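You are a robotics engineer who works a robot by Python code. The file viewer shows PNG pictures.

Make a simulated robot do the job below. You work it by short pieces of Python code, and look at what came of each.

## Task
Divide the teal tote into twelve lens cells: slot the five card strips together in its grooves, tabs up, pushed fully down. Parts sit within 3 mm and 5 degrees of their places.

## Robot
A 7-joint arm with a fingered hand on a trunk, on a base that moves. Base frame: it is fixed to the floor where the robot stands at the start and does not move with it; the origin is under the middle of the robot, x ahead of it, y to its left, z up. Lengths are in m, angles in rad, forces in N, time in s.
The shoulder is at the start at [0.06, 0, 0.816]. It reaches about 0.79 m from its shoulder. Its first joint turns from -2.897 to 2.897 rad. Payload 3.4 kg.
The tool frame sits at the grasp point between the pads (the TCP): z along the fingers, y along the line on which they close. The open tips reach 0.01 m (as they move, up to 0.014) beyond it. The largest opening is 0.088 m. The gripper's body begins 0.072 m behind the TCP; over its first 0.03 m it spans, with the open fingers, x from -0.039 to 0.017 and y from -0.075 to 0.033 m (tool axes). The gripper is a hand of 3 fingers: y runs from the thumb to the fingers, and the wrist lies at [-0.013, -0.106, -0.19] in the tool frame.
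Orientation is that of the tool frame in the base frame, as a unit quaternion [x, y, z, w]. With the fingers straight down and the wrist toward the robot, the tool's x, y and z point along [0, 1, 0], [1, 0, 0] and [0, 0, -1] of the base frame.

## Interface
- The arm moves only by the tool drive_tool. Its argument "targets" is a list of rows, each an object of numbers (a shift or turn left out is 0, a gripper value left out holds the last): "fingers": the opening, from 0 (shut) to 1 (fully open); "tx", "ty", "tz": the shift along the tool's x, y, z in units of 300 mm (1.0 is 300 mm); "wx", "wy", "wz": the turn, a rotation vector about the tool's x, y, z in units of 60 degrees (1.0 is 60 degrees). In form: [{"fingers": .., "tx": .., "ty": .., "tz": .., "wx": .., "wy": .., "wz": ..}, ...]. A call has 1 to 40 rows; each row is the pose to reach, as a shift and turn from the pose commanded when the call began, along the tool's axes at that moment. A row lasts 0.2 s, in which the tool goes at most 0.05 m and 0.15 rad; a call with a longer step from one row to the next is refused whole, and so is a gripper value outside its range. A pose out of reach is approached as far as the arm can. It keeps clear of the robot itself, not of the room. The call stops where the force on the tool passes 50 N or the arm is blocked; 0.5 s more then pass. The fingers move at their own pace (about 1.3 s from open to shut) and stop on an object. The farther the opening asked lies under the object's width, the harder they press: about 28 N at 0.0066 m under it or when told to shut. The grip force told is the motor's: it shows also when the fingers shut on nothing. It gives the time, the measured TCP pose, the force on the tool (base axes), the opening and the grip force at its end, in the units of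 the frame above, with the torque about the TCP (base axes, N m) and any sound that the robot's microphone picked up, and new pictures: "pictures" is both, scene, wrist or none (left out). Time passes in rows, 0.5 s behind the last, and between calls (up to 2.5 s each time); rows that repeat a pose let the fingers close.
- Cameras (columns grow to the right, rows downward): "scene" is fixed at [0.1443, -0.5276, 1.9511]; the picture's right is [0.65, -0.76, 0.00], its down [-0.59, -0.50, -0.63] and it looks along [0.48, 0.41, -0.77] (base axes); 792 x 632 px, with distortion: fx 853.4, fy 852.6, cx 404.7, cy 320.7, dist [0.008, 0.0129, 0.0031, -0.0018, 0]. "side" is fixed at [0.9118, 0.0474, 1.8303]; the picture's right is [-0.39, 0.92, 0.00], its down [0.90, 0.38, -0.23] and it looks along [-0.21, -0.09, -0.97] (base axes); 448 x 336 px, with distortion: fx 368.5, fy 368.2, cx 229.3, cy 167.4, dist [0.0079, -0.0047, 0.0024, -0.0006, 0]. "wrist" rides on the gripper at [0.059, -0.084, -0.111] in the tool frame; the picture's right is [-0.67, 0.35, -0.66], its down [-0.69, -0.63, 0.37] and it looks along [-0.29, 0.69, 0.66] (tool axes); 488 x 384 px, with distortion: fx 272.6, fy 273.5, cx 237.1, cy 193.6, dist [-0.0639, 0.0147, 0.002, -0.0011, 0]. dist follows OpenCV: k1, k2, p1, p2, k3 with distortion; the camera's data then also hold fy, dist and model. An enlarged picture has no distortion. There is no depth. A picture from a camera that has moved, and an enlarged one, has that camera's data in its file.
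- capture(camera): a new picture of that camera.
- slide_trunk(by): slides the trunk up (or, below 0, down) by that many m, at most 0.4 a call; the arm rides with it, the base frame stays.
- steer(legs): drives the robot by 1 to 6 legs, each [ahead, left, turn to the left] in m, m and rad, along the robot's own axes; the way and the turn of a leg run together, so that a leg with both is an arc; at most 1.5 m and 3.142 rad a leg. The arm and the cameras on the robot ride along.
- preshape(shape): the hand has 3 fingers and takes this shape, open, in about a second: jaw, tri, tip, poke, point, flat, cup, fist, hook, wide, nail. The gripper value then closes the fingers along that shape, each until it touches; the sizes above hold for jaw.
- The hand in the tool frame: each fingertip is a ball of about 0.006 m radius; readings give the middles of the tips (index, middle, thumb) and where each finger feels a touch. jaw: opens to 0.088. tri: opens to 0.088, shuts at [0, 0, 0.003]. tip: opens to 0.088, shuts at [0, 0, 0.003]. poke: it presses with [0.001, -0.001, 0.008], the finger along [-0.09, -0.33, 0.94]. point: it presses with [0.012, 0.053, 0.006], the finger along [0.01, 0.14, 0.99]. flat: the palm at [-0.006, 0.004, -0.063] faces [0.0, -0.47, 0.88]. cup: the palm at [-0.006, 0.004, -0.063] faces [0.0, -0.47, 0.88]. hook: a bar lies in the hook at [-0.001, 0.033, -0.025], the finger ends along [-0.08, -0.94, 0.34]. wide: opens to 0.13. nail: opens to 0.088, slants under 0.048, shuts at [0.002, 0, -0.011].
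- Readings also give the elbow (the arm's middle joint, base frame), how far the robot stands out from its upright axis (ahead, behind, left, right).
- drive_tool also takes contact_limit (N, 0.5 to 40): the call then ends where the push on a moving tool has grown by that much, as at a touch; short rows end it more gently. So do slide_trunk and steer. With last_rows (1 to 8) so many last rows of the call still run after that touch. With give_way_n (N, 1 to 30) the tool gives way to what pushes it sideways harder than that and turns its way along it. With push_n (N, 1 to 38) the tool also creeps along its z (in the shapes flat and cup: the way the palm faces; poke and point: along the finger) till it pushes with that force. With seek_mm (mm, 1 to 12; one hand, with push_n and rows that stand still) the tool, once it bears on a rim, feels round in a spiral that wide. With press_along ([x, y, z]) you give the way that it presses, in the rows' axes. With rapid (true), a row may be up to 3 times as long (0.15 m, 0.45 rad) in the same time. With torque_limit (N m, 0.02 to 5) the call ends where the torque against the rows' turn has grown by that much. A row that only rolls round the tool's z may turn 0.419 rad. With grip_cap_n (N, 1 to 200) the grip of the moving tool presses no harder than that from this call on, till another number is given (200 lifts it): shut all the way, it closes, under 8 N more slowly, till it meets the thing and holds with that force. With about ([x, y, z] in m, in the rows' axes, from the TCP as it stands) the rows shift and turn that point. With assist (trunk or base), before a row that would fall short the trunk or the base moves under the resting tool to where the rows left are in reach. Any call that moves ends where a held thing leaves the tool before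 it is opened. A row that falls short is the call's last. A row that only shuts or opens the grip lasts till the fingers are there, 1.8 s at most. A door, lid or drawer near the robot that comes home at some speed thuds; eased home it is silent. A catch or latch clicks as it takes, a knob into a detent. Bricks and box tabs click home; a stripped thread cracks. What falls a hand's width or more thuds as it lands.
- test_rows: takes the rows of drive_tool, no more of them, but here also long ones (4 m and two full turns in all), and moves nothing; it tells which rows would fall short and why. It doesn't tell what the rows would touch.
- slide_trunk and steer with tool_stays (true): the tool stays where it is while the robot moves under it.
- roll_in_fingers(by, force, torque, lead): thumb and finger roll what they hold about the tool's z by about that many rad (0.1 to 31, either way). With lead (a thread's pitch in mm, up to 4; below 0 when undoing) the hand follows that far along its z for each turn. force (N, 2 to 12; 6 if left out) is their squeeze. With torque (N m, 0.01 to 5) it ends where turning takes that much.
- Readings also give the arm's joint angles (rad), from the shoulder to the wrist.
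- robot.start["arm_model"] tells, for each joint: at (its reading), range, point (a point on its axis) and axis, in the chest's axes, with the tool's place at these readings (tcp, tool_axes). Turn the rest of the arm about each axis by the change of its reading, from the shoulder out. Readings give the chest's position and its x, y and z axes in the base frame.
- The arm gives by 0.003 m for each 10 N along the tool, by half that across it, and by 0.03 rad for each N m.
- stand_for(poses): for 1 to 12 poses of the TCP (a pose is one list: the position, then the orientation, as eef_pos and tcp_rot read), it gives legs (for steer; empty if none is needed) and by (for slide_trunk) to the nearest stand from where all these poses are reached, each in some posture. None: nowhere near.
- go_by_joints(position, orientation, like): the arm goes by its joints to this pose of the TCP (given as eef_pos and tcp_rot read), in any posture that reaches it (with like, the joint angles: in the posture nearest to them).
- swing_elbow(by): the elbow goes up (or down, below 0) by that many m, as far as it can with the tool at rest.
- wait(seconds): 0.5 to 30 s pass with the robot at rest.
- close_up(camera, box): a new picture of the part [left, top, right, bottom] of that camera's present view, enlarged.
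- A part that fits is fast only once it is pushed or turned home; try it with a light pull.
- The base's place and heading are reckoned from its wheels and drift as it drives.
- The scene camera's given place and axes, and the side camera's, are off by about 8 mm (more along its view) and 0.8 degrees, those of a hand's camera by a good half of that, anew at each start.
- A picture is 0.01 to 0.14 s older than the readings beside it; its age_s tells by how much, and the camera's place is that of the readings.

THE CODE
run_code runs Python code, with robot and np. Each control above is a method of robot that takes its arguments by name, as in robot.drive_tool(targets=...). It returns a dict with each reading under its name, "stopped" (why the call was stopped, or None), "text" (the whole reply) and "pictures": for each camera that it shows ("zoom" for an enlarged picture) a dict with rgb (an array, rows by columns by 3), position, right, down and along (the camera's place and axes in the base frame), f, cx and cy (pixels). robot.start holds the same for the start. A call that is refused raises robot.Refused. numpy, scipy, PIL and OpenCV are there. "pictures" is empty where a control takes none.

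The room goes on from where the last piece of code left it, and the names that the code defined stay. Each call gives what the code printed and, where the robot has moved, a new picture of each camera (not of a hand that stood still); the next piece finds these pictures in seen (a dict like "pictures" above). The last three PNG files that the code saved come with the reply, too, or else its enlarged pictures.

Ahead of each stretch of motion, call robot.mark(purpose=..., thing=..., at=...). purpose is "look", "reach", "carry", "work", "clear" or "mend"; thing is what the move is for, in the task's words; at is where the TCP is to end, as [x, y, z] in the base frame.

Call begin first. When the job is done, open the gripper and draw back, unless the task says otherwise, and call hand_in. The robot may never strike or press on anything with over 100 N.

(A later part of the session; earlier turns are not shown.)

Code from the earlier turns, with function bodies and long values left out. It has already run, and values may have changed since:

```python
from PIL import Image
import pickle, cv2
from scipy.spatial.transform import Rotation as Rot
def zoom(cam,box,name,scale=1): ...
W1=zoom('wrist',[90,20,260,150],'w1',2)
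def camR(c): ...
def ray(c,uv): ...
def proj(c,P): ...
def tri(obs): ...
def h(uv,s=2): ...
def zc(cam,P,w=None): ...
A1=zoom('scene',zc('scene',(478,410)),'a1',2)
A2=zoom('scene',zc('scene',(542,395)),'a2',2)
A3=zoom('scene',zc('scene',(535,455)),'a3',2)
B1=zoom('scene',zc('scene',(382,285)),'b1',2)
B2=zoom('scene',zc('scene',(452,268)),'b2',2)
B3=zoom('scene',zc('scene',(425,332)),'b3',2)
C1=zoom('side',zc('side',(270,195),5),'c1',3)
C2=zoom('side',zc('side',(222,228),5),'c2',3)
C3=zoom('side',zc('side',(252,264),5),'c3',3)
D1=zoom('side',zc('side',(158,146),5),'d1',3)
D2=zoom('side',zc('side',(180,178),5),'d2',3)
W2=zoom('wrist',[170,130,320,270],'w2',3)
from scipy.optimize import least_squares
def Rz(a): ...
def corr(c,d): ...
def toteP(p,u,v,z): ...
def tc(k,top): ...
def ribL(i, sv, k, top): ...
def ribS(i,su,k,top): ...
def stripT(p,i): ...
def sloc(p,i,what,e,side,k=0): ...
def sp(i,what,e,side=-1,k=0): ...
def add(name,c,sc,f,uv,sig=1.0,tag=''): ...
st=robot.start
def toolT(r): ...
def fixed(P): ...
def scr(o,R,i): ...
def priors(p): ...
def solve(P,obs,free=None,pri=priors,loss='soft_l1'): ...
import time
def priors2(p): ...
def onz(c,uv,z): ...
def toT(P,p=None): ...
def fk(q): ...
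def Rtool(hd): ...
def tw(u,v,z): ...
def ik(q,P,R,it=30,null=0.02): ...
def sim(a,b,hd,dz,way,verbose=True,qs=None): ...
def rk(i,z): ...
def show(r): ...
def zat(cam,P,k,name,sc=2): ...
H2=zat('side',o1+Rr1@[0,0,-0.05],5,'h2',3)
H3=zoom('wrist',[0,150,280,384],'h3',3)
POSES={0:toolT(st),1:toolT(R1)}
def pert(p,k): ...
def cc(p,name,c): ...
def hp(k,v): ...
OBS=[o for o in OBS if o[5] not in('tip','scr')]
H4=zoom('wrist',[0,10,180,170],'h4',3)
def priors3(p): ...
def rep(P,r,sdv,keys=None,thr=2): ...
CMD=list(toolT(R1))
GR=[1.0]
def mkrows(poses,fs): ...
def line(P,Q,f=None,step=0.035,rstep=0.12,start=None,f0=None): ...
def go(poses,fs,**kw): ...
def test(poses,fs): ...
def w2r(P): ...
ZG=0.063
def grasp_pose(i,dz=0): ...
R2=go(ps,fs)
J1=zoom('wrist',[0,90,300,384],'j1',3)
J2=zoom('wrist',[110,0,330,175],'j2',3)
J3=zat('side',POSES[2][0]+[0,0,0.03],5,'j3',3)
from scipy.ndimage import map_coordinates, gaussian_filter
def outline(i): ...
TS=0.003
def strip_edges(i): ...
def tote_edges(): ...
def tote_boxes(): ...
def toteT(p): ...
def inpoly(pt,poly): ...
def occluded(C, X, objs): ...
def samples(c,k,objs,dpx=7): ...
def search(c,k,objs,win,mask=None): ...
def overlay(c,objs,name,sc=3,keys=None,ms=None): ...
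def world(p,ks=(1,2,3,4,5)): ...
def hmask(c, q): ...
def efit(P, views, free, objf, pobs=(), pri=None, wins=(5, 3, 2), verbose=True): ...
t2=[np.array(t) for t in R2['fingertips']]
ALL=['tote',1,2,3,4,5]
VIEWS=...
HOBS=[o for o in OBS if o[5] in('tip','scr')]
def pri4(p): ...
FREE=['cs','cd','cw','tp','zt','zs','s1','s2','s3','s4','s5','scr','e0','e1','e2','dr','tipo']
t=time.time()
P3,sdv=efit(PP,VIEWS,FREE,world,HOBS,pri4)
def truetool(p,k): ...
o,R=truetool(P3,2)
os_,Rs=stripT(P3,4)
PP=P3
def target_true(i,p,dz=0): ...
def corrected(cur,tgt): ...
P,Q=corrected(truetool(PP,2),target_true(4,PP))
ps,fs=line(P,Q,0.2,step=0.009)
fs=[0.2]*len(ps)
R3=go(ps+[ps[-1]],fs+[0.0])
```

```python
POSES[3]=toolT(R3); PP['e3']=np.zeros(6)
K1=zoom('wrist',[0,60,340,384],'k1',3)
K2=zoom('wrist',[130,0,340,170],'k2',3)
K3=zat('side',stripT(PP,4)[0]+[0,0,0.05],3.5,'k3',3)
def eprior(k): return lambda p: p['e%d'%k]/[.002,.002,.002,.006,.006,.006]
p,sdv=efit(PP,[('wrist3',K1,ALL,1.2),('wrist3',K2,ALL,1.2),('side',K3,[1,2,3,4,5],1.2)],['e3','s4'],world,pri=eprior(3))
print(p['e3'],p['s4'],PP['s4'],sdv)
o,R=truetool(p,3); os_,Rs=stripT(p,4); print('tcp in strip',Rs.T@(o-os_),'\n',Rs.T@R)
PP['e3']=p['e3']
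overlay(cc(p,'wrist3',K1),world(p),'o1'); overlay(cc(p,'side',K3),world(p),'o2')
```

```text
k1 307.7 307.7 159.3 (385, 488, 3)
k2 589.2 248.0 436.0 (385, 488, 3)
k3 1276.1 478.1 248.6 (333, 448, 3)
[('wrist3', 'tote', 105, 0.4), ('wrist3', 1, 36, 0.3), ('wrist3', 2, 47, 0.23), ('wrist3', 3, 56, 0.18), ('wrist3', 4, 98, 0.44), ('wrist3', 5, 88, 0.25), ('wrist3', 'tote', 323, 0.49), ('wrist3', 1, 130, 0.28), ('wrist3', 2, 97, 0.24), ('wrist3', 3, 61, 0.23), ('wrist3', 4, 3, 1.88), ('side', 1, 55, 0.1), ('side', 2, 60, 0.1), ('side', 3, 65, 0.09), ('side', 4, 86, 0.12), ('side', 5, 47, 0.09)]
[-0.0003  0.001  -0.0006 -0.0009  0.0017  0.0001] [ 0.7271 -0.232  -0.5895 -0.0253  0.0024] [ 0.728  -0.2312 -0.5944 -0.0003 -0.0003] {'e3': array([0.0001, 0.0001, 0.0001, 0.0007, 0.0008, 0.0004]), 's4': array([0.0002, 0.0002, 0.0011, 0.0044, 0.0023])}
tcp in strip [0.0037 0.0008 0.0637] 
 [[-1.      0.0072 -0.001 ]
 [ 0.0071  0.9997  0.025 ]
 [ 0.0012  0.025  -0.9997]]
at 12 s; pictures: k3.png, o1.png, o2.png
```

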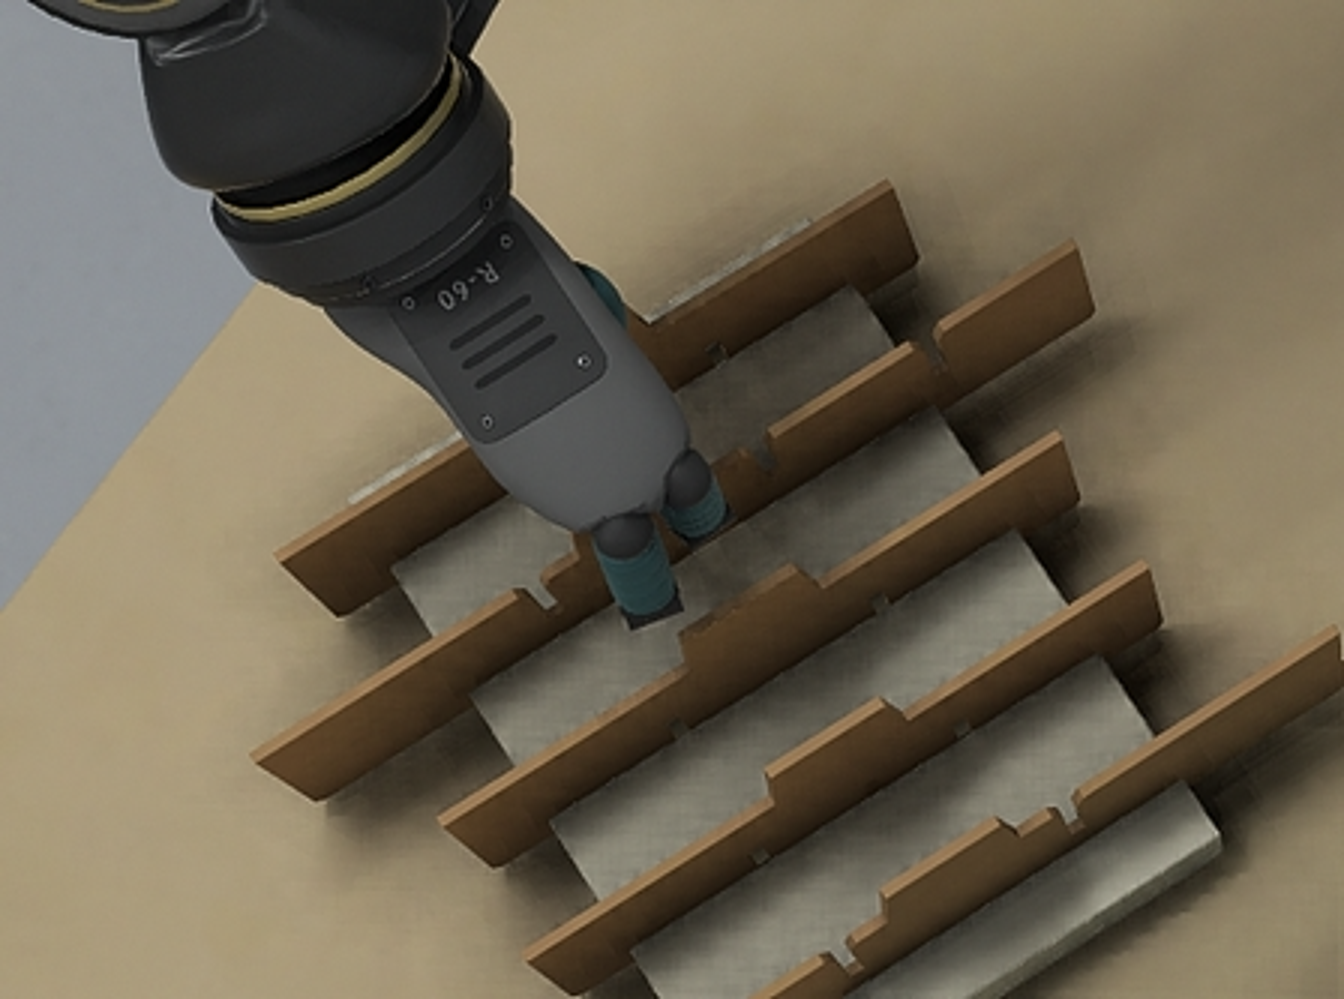

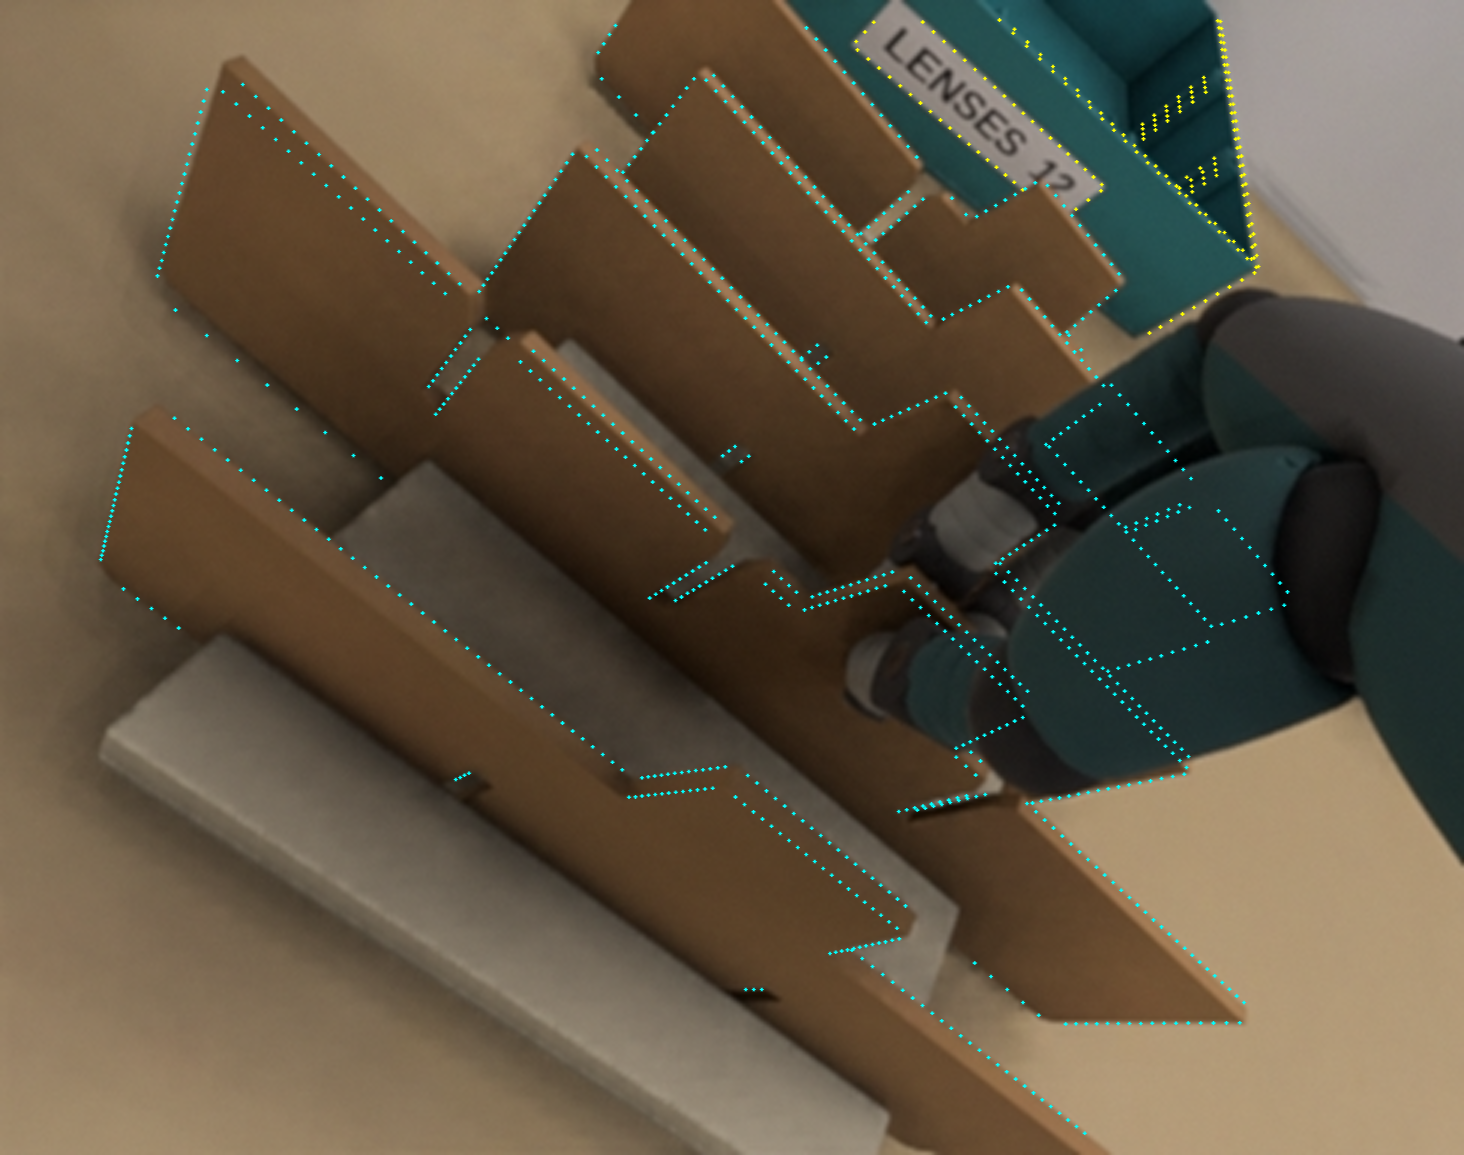

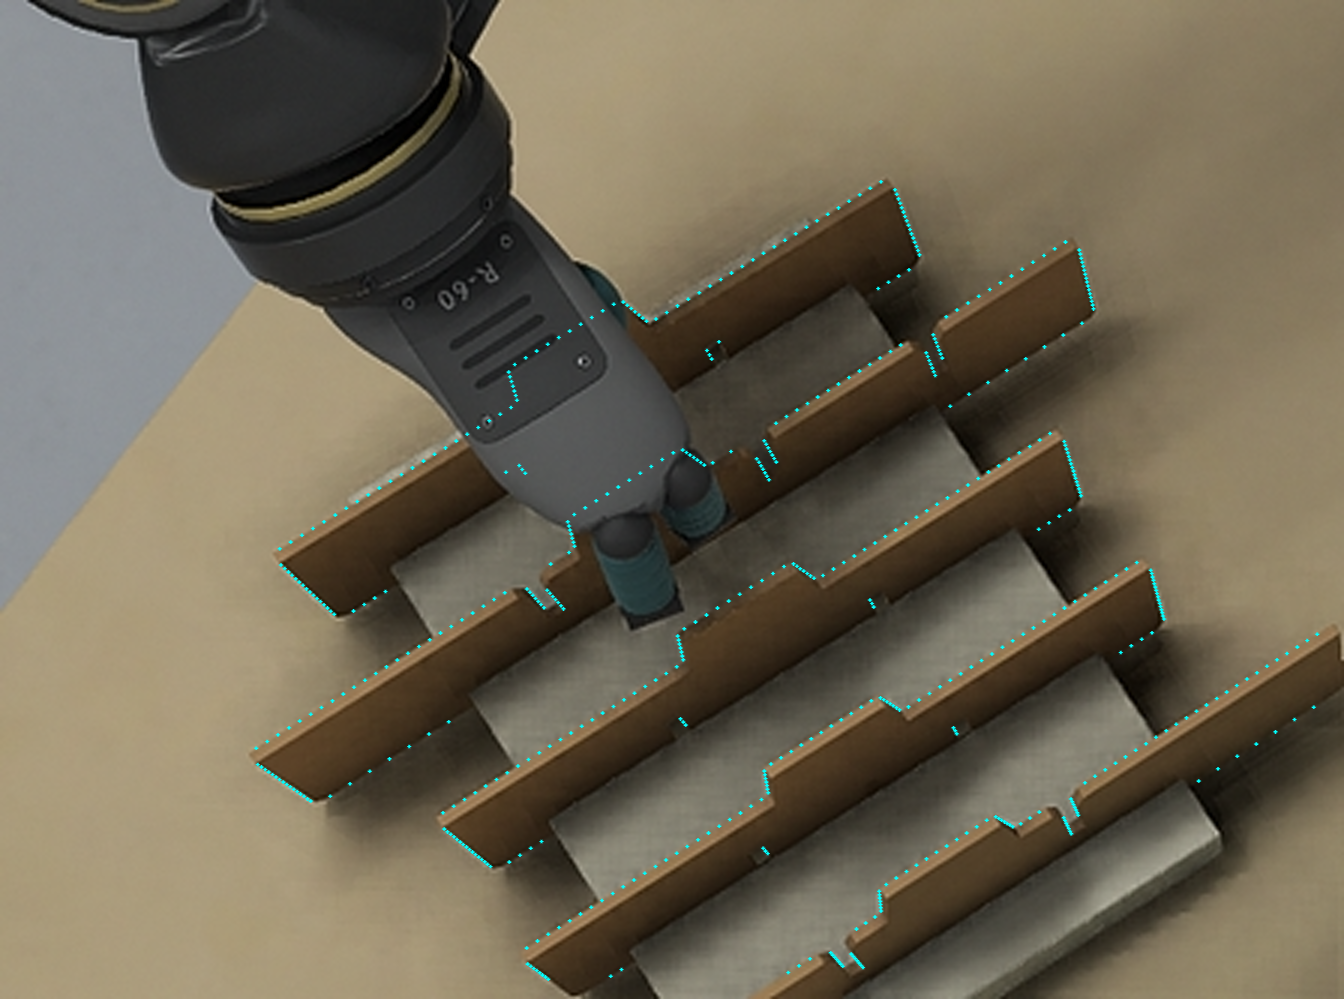

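```python
def arc(Pend,Qend,zc_,zsafe0,zsafe1,f=None,f_from=0.0,v0=0.012,step=0.04,rstep=0.125,turn=None,fstart=None,via=None):
    # up, across at height zc_, down; sideways only above zsafe0 / zsafe1
    o,R=CMD; w=Rot.from_matrix(Qend@R.T).as_rotvec()
    if turn is not None and np.sign(w[2])!=np.sign(turn): w=w-2*np.pi*w/np.linalg.norm(w)
    N=400; pts=[]; 
    for z in np.linspace(o[2],zsafe0,60,endpoint=False): pts.append((0,z))
    for t in np.linspace(0,1,N):
        s=3*t*t-2*t**3
        z=zsafe0+(zc_-zsafe0)*np.sin(np.pi*t) if t<0.5 else zsafe1+(zc_-zsafe1)*np.sin(np.pi*t)
        pts.append((s,z))
    for z in np.linspace(zsafe1,Pend[2],60)[1:]: pts.append((1,z))
    pts=np.array(pts); X=o+(Pend-o)*pts[:,:1]; X[:,2]=pts[:,1]
    if via is not None: X[:,:2]+=np.outer(4*pts[:,0]*(1-pts[:,0]),via)
    dl=np.linalg.norm(np.diff(X,axis=0),axis=1); cl=np.r_[0,np.cumsum(dl)]
    v=np.minimum(step,v0+0.45*np.minimum(cl,cl[-1]-cl))[1:]
    dt=np.maximum(dl/v,np.diff(pts[:,0])*np.linalg.norm(w)/rstep); ct=np.r_[0,np.cumsum(dt+1e-9)]; n=int(np.ceil(ct[-1]))
    tt=np.arange(1,n+1)*ct[-1]/n; ss=np.interp(tt,ct,pts[:,0]); XX=np.stack([np.interp(tt,ct,X[:,k]) for k in range(3)],1)
    f0=GR[0] if fstart is None else fstart; f=f0 if f is None else f
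    return [(x,Rot.from_rotvec(w*s).as_matrix()@R) for x,s in zip(XX,ss)],[f0+(f-f0)*s for s in ss]
SLOT={4:(0,0.03,0),1:(0,-0.03,np.pi),2:(0.04,0,-np.pi/2),3:(-0.025,0,-np.pi/2),5:(-0.075,0,-np.pi/2)}
def seat(p,i,dz=0):
    o,R=toteT(p); u,v,a=SLOT[i]; return o+R@[u,v,0.003+dz],R@Rz(a)
def tool_for(cur_tool,cur_strip,tgt_strip):
    Rd=tgt_strip[1]@cur_strip[1].T; return tgt_strip[0]+Rd@(cur_tool[0]-cur_strip[0]),Rd@cur_tool[1]
cur=truetool(PP,3); cs_=stripT(PP,4); cs_=(cs_[0]+[0,0,0.0007],cs_[1])
P,Q=corrected(cur,tool_for(cur,cs_,seat(PP,4,0.0655)))
print(P,Q)
z0=CMD[0][2]
ps,fs=arc(P,Q,z0+0.11,z0+0.085,z0+0.085)
print(len(ps)); print(np.array([p_[0] for p_ in ps])); test(ps,fs)
```

```text
[0.8548 0.0904 0.9931] [[-0.9724  0.2335  0.0023]
 [ 0.2335  0.9724  0.001 ]
 [-0.002   0.0015 -1.    ]]
14
[[ 0.7318 -0.2337  0.9454]
 [ 0.7318 -0.2337  0.9692]
 [ 0.7318 -0.2337  1.0051]
 [ 0.7408 -0.2099  1.0275]
 [ 0.7546 -0.1736  1.0341]
 [ 0.7685 -0.1369  1.0378]
 [ 0.7825 -0.1001  1.0397]
 [ 0.7965 -0.0633  1.04  ]
 [ 0.8105 -0.0265  1.039 ]
 [ 0.8244  0.0103  1.0364]
 [ 0.8383  0.0468  1.0316]
 [ 0.8505  0.0788  1.0238]
 [ 0.8548  0.0904  1.0079]
 [ 0.8548  0.0904  0.9931]]
every row is in reach
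fingertips at the last pose, as now bent (base frame): [[0.852, 0.096, 0.991], [0.866, 0.093, 0.99], [0.855, 0.086, 0.992]]
at 12 s; pictures: scene, wrist, side
```

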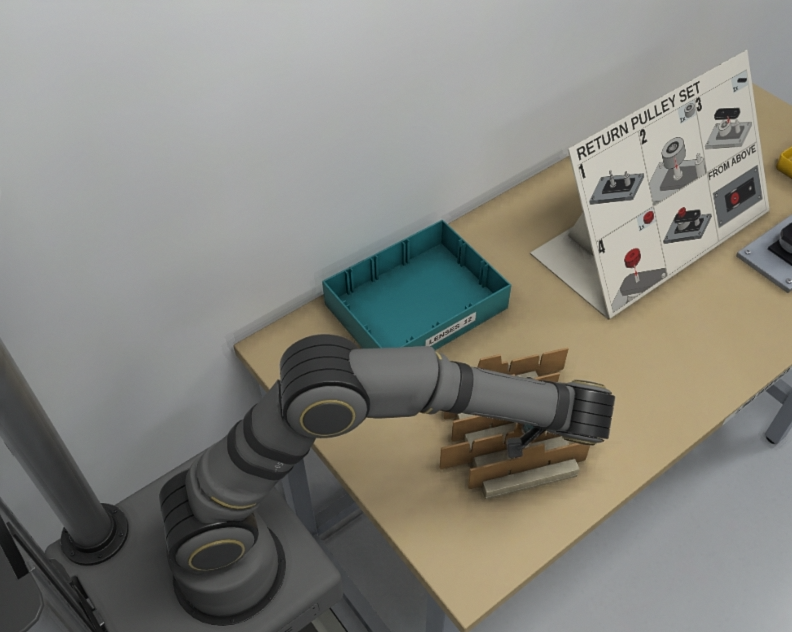

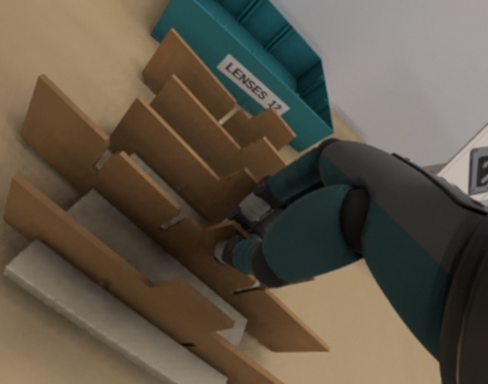

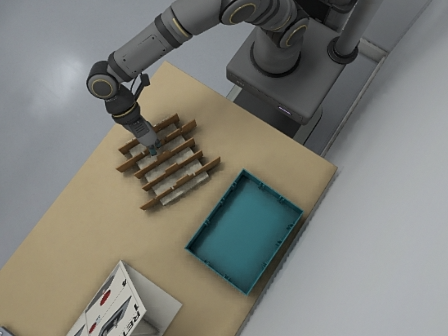

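```python
ps,fs=arc(P,Q,z0+0.112,z0+0.09,z0+0.085,v0=0.006,step=0.036)
robot.mark(purpose='carry',thing='long card strip',at=list(w2r(P-[0,0,0.0655])))
R4=go(ps,fs)
```

```text
{'stopped': None, 'time_s': 16.4, 'eef_pos': [0.854, 0.0927, 0.9924], 'tcp_rot': [0.117, 0.993, 0.001, 0.0], 'force': [0.4, -0.3, -0.2], 'ft_torque': [-0.01, -0.02, 0.0], 'gripper_width': 0.0, 'gripper_force': 28.2, 'fingertips': [[0.0047, -0.0003, 0.0013], [-0.0093, 0.0, 0.0018], [-0.0009, 0.0048, -0.0022]], 'joint angles': [-0.244, 0.721, 0.012, 0.974, 0.634, 1.295, -1.407], 'elbow': [0.5305, -0.0345, 1.1856], 'robot x, y, heading': [0.2769, -0.0348, -0.196], 'chest position': [0.2755, -0.0303, 1.0134]}
["joints allow a turn about the tool's z of: [2.618, -0.349]", 'heard: thud']
meas-cmd [-0.8448  2.3089 -0.7164] [0.9726 2.0465 1.0799]
at 16 s; pictures: scene, wrist, side
```

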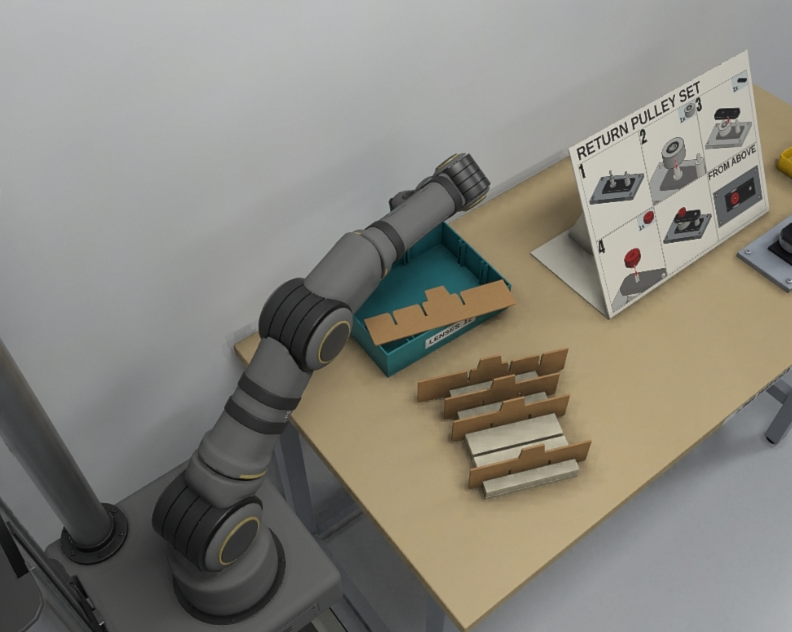

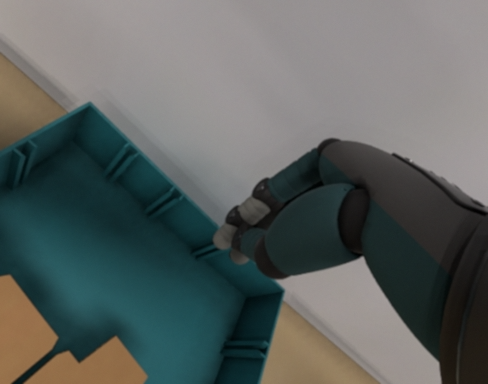

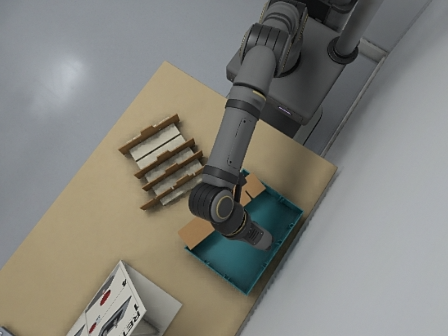

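```python
POSES[4]=toolT(R4); PP['e4']=np.zeros(6)
print(R4['text'])
L1=zoom('scene',[350,240,530,383],'l1',2)
L2=zoom('side',[165,160,315,300],'l2',3)
L3=zoom('wrist',[0,90,330,384],'l3',3)
```

```text
time_s: 16.4
eef_pos: [0.854, 0.0927, 0.9924]
tcp_rot: [0.117, 0.993, 0.001, 0.0]
force: [0.4, -0.3, -0.2]
ft_torque: [-0.01, -0.02, 0.0]
gripper_width: 0.0
gripper_force: 28.2
shape: jaw
fingertips: [[0.0047, -0.0003, 0.0013], [-0.0093, 0.0, 0.0018], [-0.0009, 0.0048, -0.0022]]
joint angles: [-0.244, 0.721, 0.012, 0.974, 0.634, 1.295, -1.407]
elbow: [0.5305, -0.0345, 1.1856]
joints allow a turn about the tool's z of: [2.618, -0.349]
trunk travel left (down, up): [-0.487, 0.103]
robot x, y, heading: [0.2769, -0.0348, -0.196]
stands out: [0.595, 0.268, 0.271, 0.259]
chest position: [0.2755, -0.0303, 1.0134]
chest axes: [[0.981, -0.1938, 0.0], [0.1938, 0.981, -0.0008], [0.0002, 0.0008, 1.0]]
heard: thud
l1 3752.5 240.2 356.9 (632, 792, 3)
l2 878.1 198.3 17.7 (333, 448, 3)
l3 339.7 339.7 135.8 (385, 488, 3)
at 16 s; pictures: l1.png, l2.png, l3.png
```

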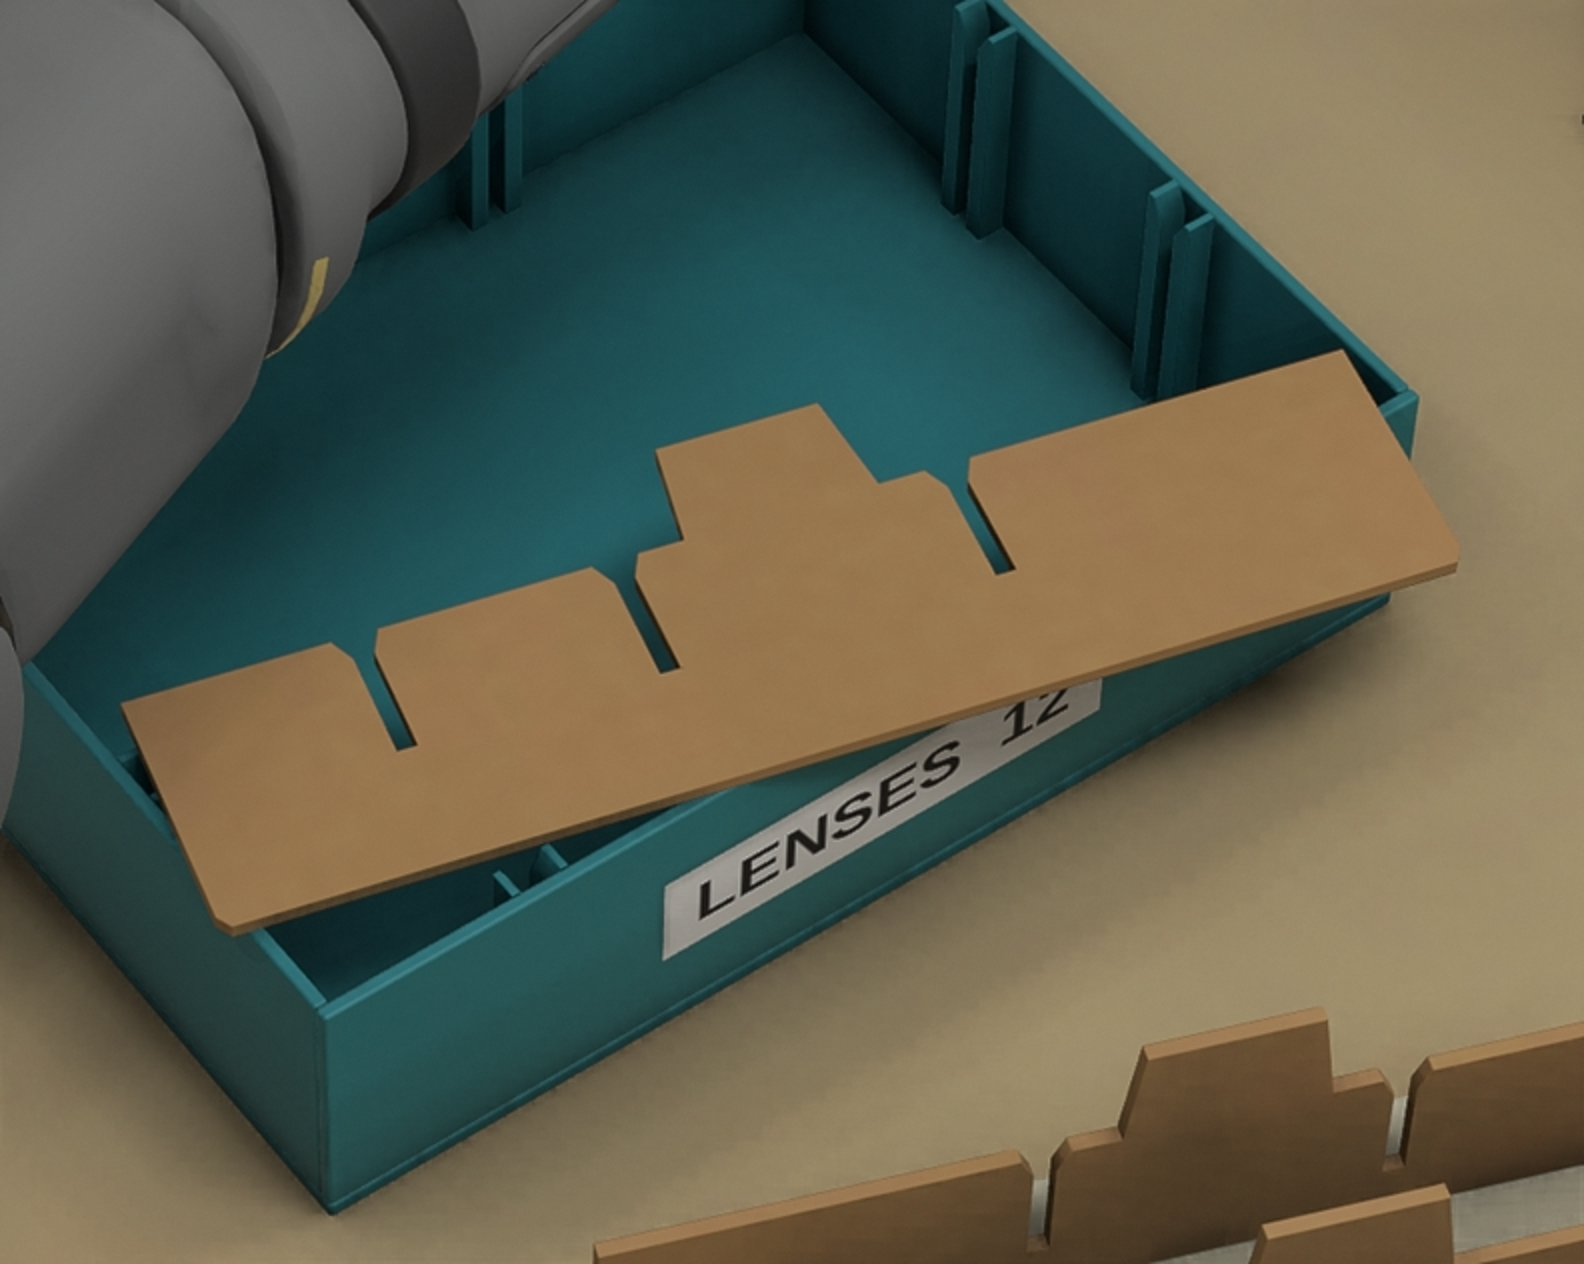

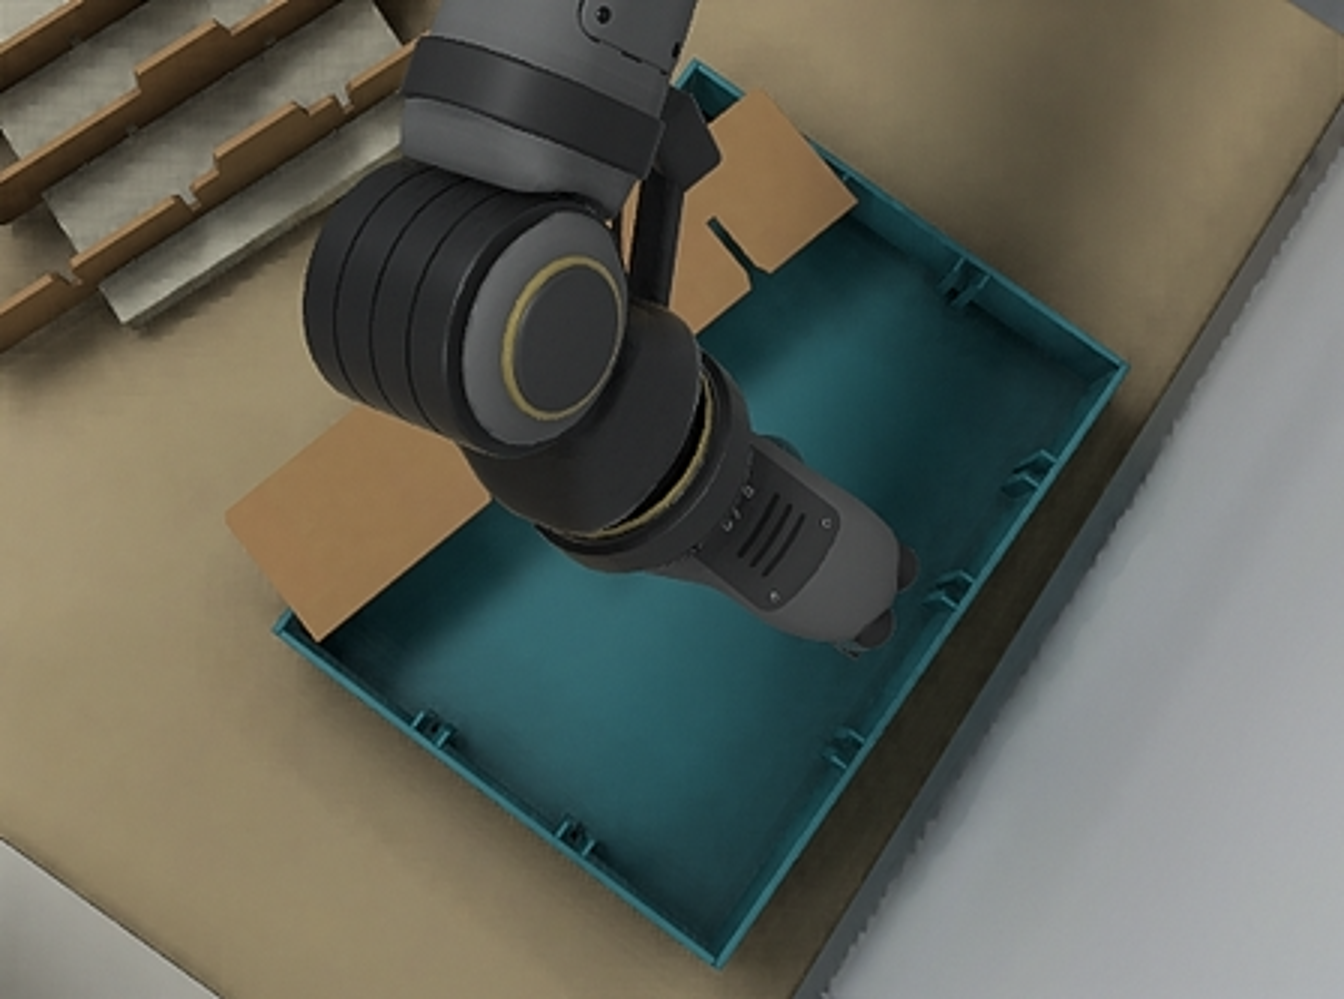

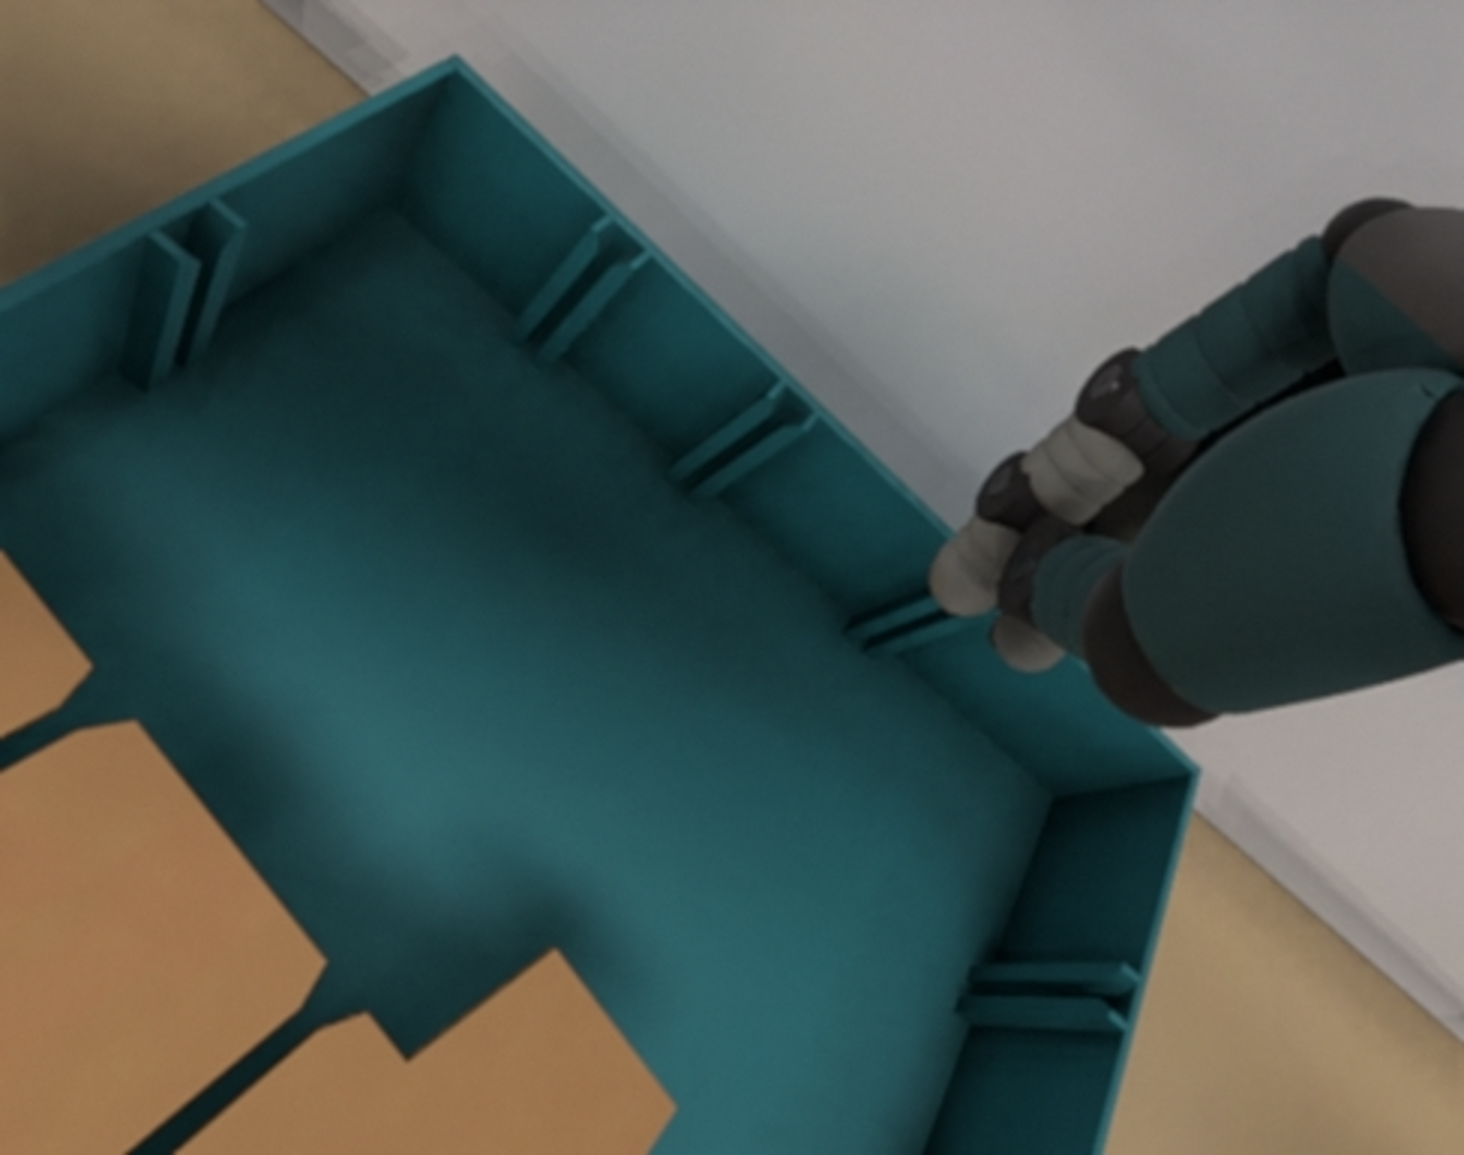

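```python
BASE={}
def objT(p,i):
    if i in BASE:
        o,R=BASE[i]; f=p['f%d'%i]; return o+R@f[:3],R@Rot.from_rotvec(f[3:]).as_matrix()
    return stripT(p,i)
def world(p,ks=(1,2,3,4,5)):
    d={'tote':toteT(p),'rack':RACK}
    for i in ks: d[i]=objT(p,i)
    return d
RACK=stripT(PP,3)
def setbase(p,i,T): BASE[i]=T; p['f%d'%i]=np.zeros(6)
def intote(p,T):
    o,R=toteT(p); return R.T@(T[0]-o),R.T@T[1]
l1=cc(PP,'scene',L1); zz=PP['zt'][0]+0.0615
a,b=onz(l1,h((121,704)),zz),onz(l1,h((1342,349)),zz); print(np.linalg.norm(a-b))
sx=(b-a)/np.linalg.norm(b-a); sz=np.cross([0,0,1],sx); sy=np.cross(sz,sx)
setbase(PP,4,((a+b)/2-sz*0.054-[0,0,0.0015],np.stack([sx,sy,sz],1)))
V=[('scene',L1,['tote',4,1],1.5),('side',L2,['tote',4],1.2),('wrist4',L3,['tote',4],1.2)]
p,sdv=efit(PP,V,['e4','f4','tp'],world,pri=eprior(4),wins=(6,4,2))
print(p['e4'],p['f4'],p['tp'],PP['tp'],sdv)
PP=p; setbase(PP,4,objT(PP,4))
o,R=intote(PP,objT(PP,4)); print(o,'\n',R)
for n,v in [('tabtop',(0.0075,0,0.0758)),('tabbase',(0.0075,0,0.054)),('near bottom',(-0.119,0,0)),('near top',(-0.119,0,0.054)),('far bottom',(0.119,0,0)),('far top',(0.119,0,0.054))]: print(n,o+R@v)
overlay(cc(p,'scene',L1),world(p),'o1',2); overlay(cc(p,'wrist4',L3),world(p),'o2')
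# the wall plane, from the skirting and the table's back edge
for c,uv in [(cc(PP,'side',C1),h((1344,645),3)),(cc(PP,'side',C1),h((1130,998),3)),(cc(PP,'side',C3),h((1344,62),3)),(cc(PP,'side',C3),h((765,998),3))]: print(toT(onz(c,uv,0.8604),PP))
```

```text
0.23825342902914773
[('scene', 'tote', 383, 0.25), ('scene', 4, 262, 0.19), ('scene', 1, 182, 0.28), ('side', 'tote', 322, 0.25), ('side', 4, 50, 0.15), ('wrist4', 'tote', 244, 0.29), ('wrist4', 4, 41, 0.19)]
[-0.0008  0.0005 -0.      0.0036 -0.0025  0.0013] [-0.0002 -0.0008 -0.0005 -0.001  -0.      0.002 ] [ 0.8438  0.0626 -0.2384] [ 0.8439  0.0625 -0.2387] {'e4': array([0.0003, 0.0003, 0.0003, 0.0036, 0.003 , 0.0013]), 'f4': array([0.0001, 0.0003, 0.0002, 0.0027, 0.0015, 0.002 ]), 'tp': array([0.0001, 0.    , 0.0006])}
[-0.0126 -0.0992  0.0608] 
 [[ 0.9664 -0.0022  0.257 ]
 [-0.257  -0.0005  0.9664]
 [-0.002  -1.     -0.001 ]]
tabtop [ 0.0141 -0.0279  0.0608]
tabbase [ 0.0085 -0.049   0.0608]
near bottom [-0.1276 -0.0686  0.0611]
near top [-0.1137 -0.0165  0.061 ]
far bottom [ 0.1024 -0.1298  0.0606]
far top [ 0.1163 -0.0776  0.0606]
[-0.1656  0.1125 -0.    ]
[-0.0917  0.116  -0.    ]
[-0.0732  0.1166 -0.    ]
[ 0.112   0.1238 -0.    ]
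at 16 s; pictures: o1.png, o2.png
```

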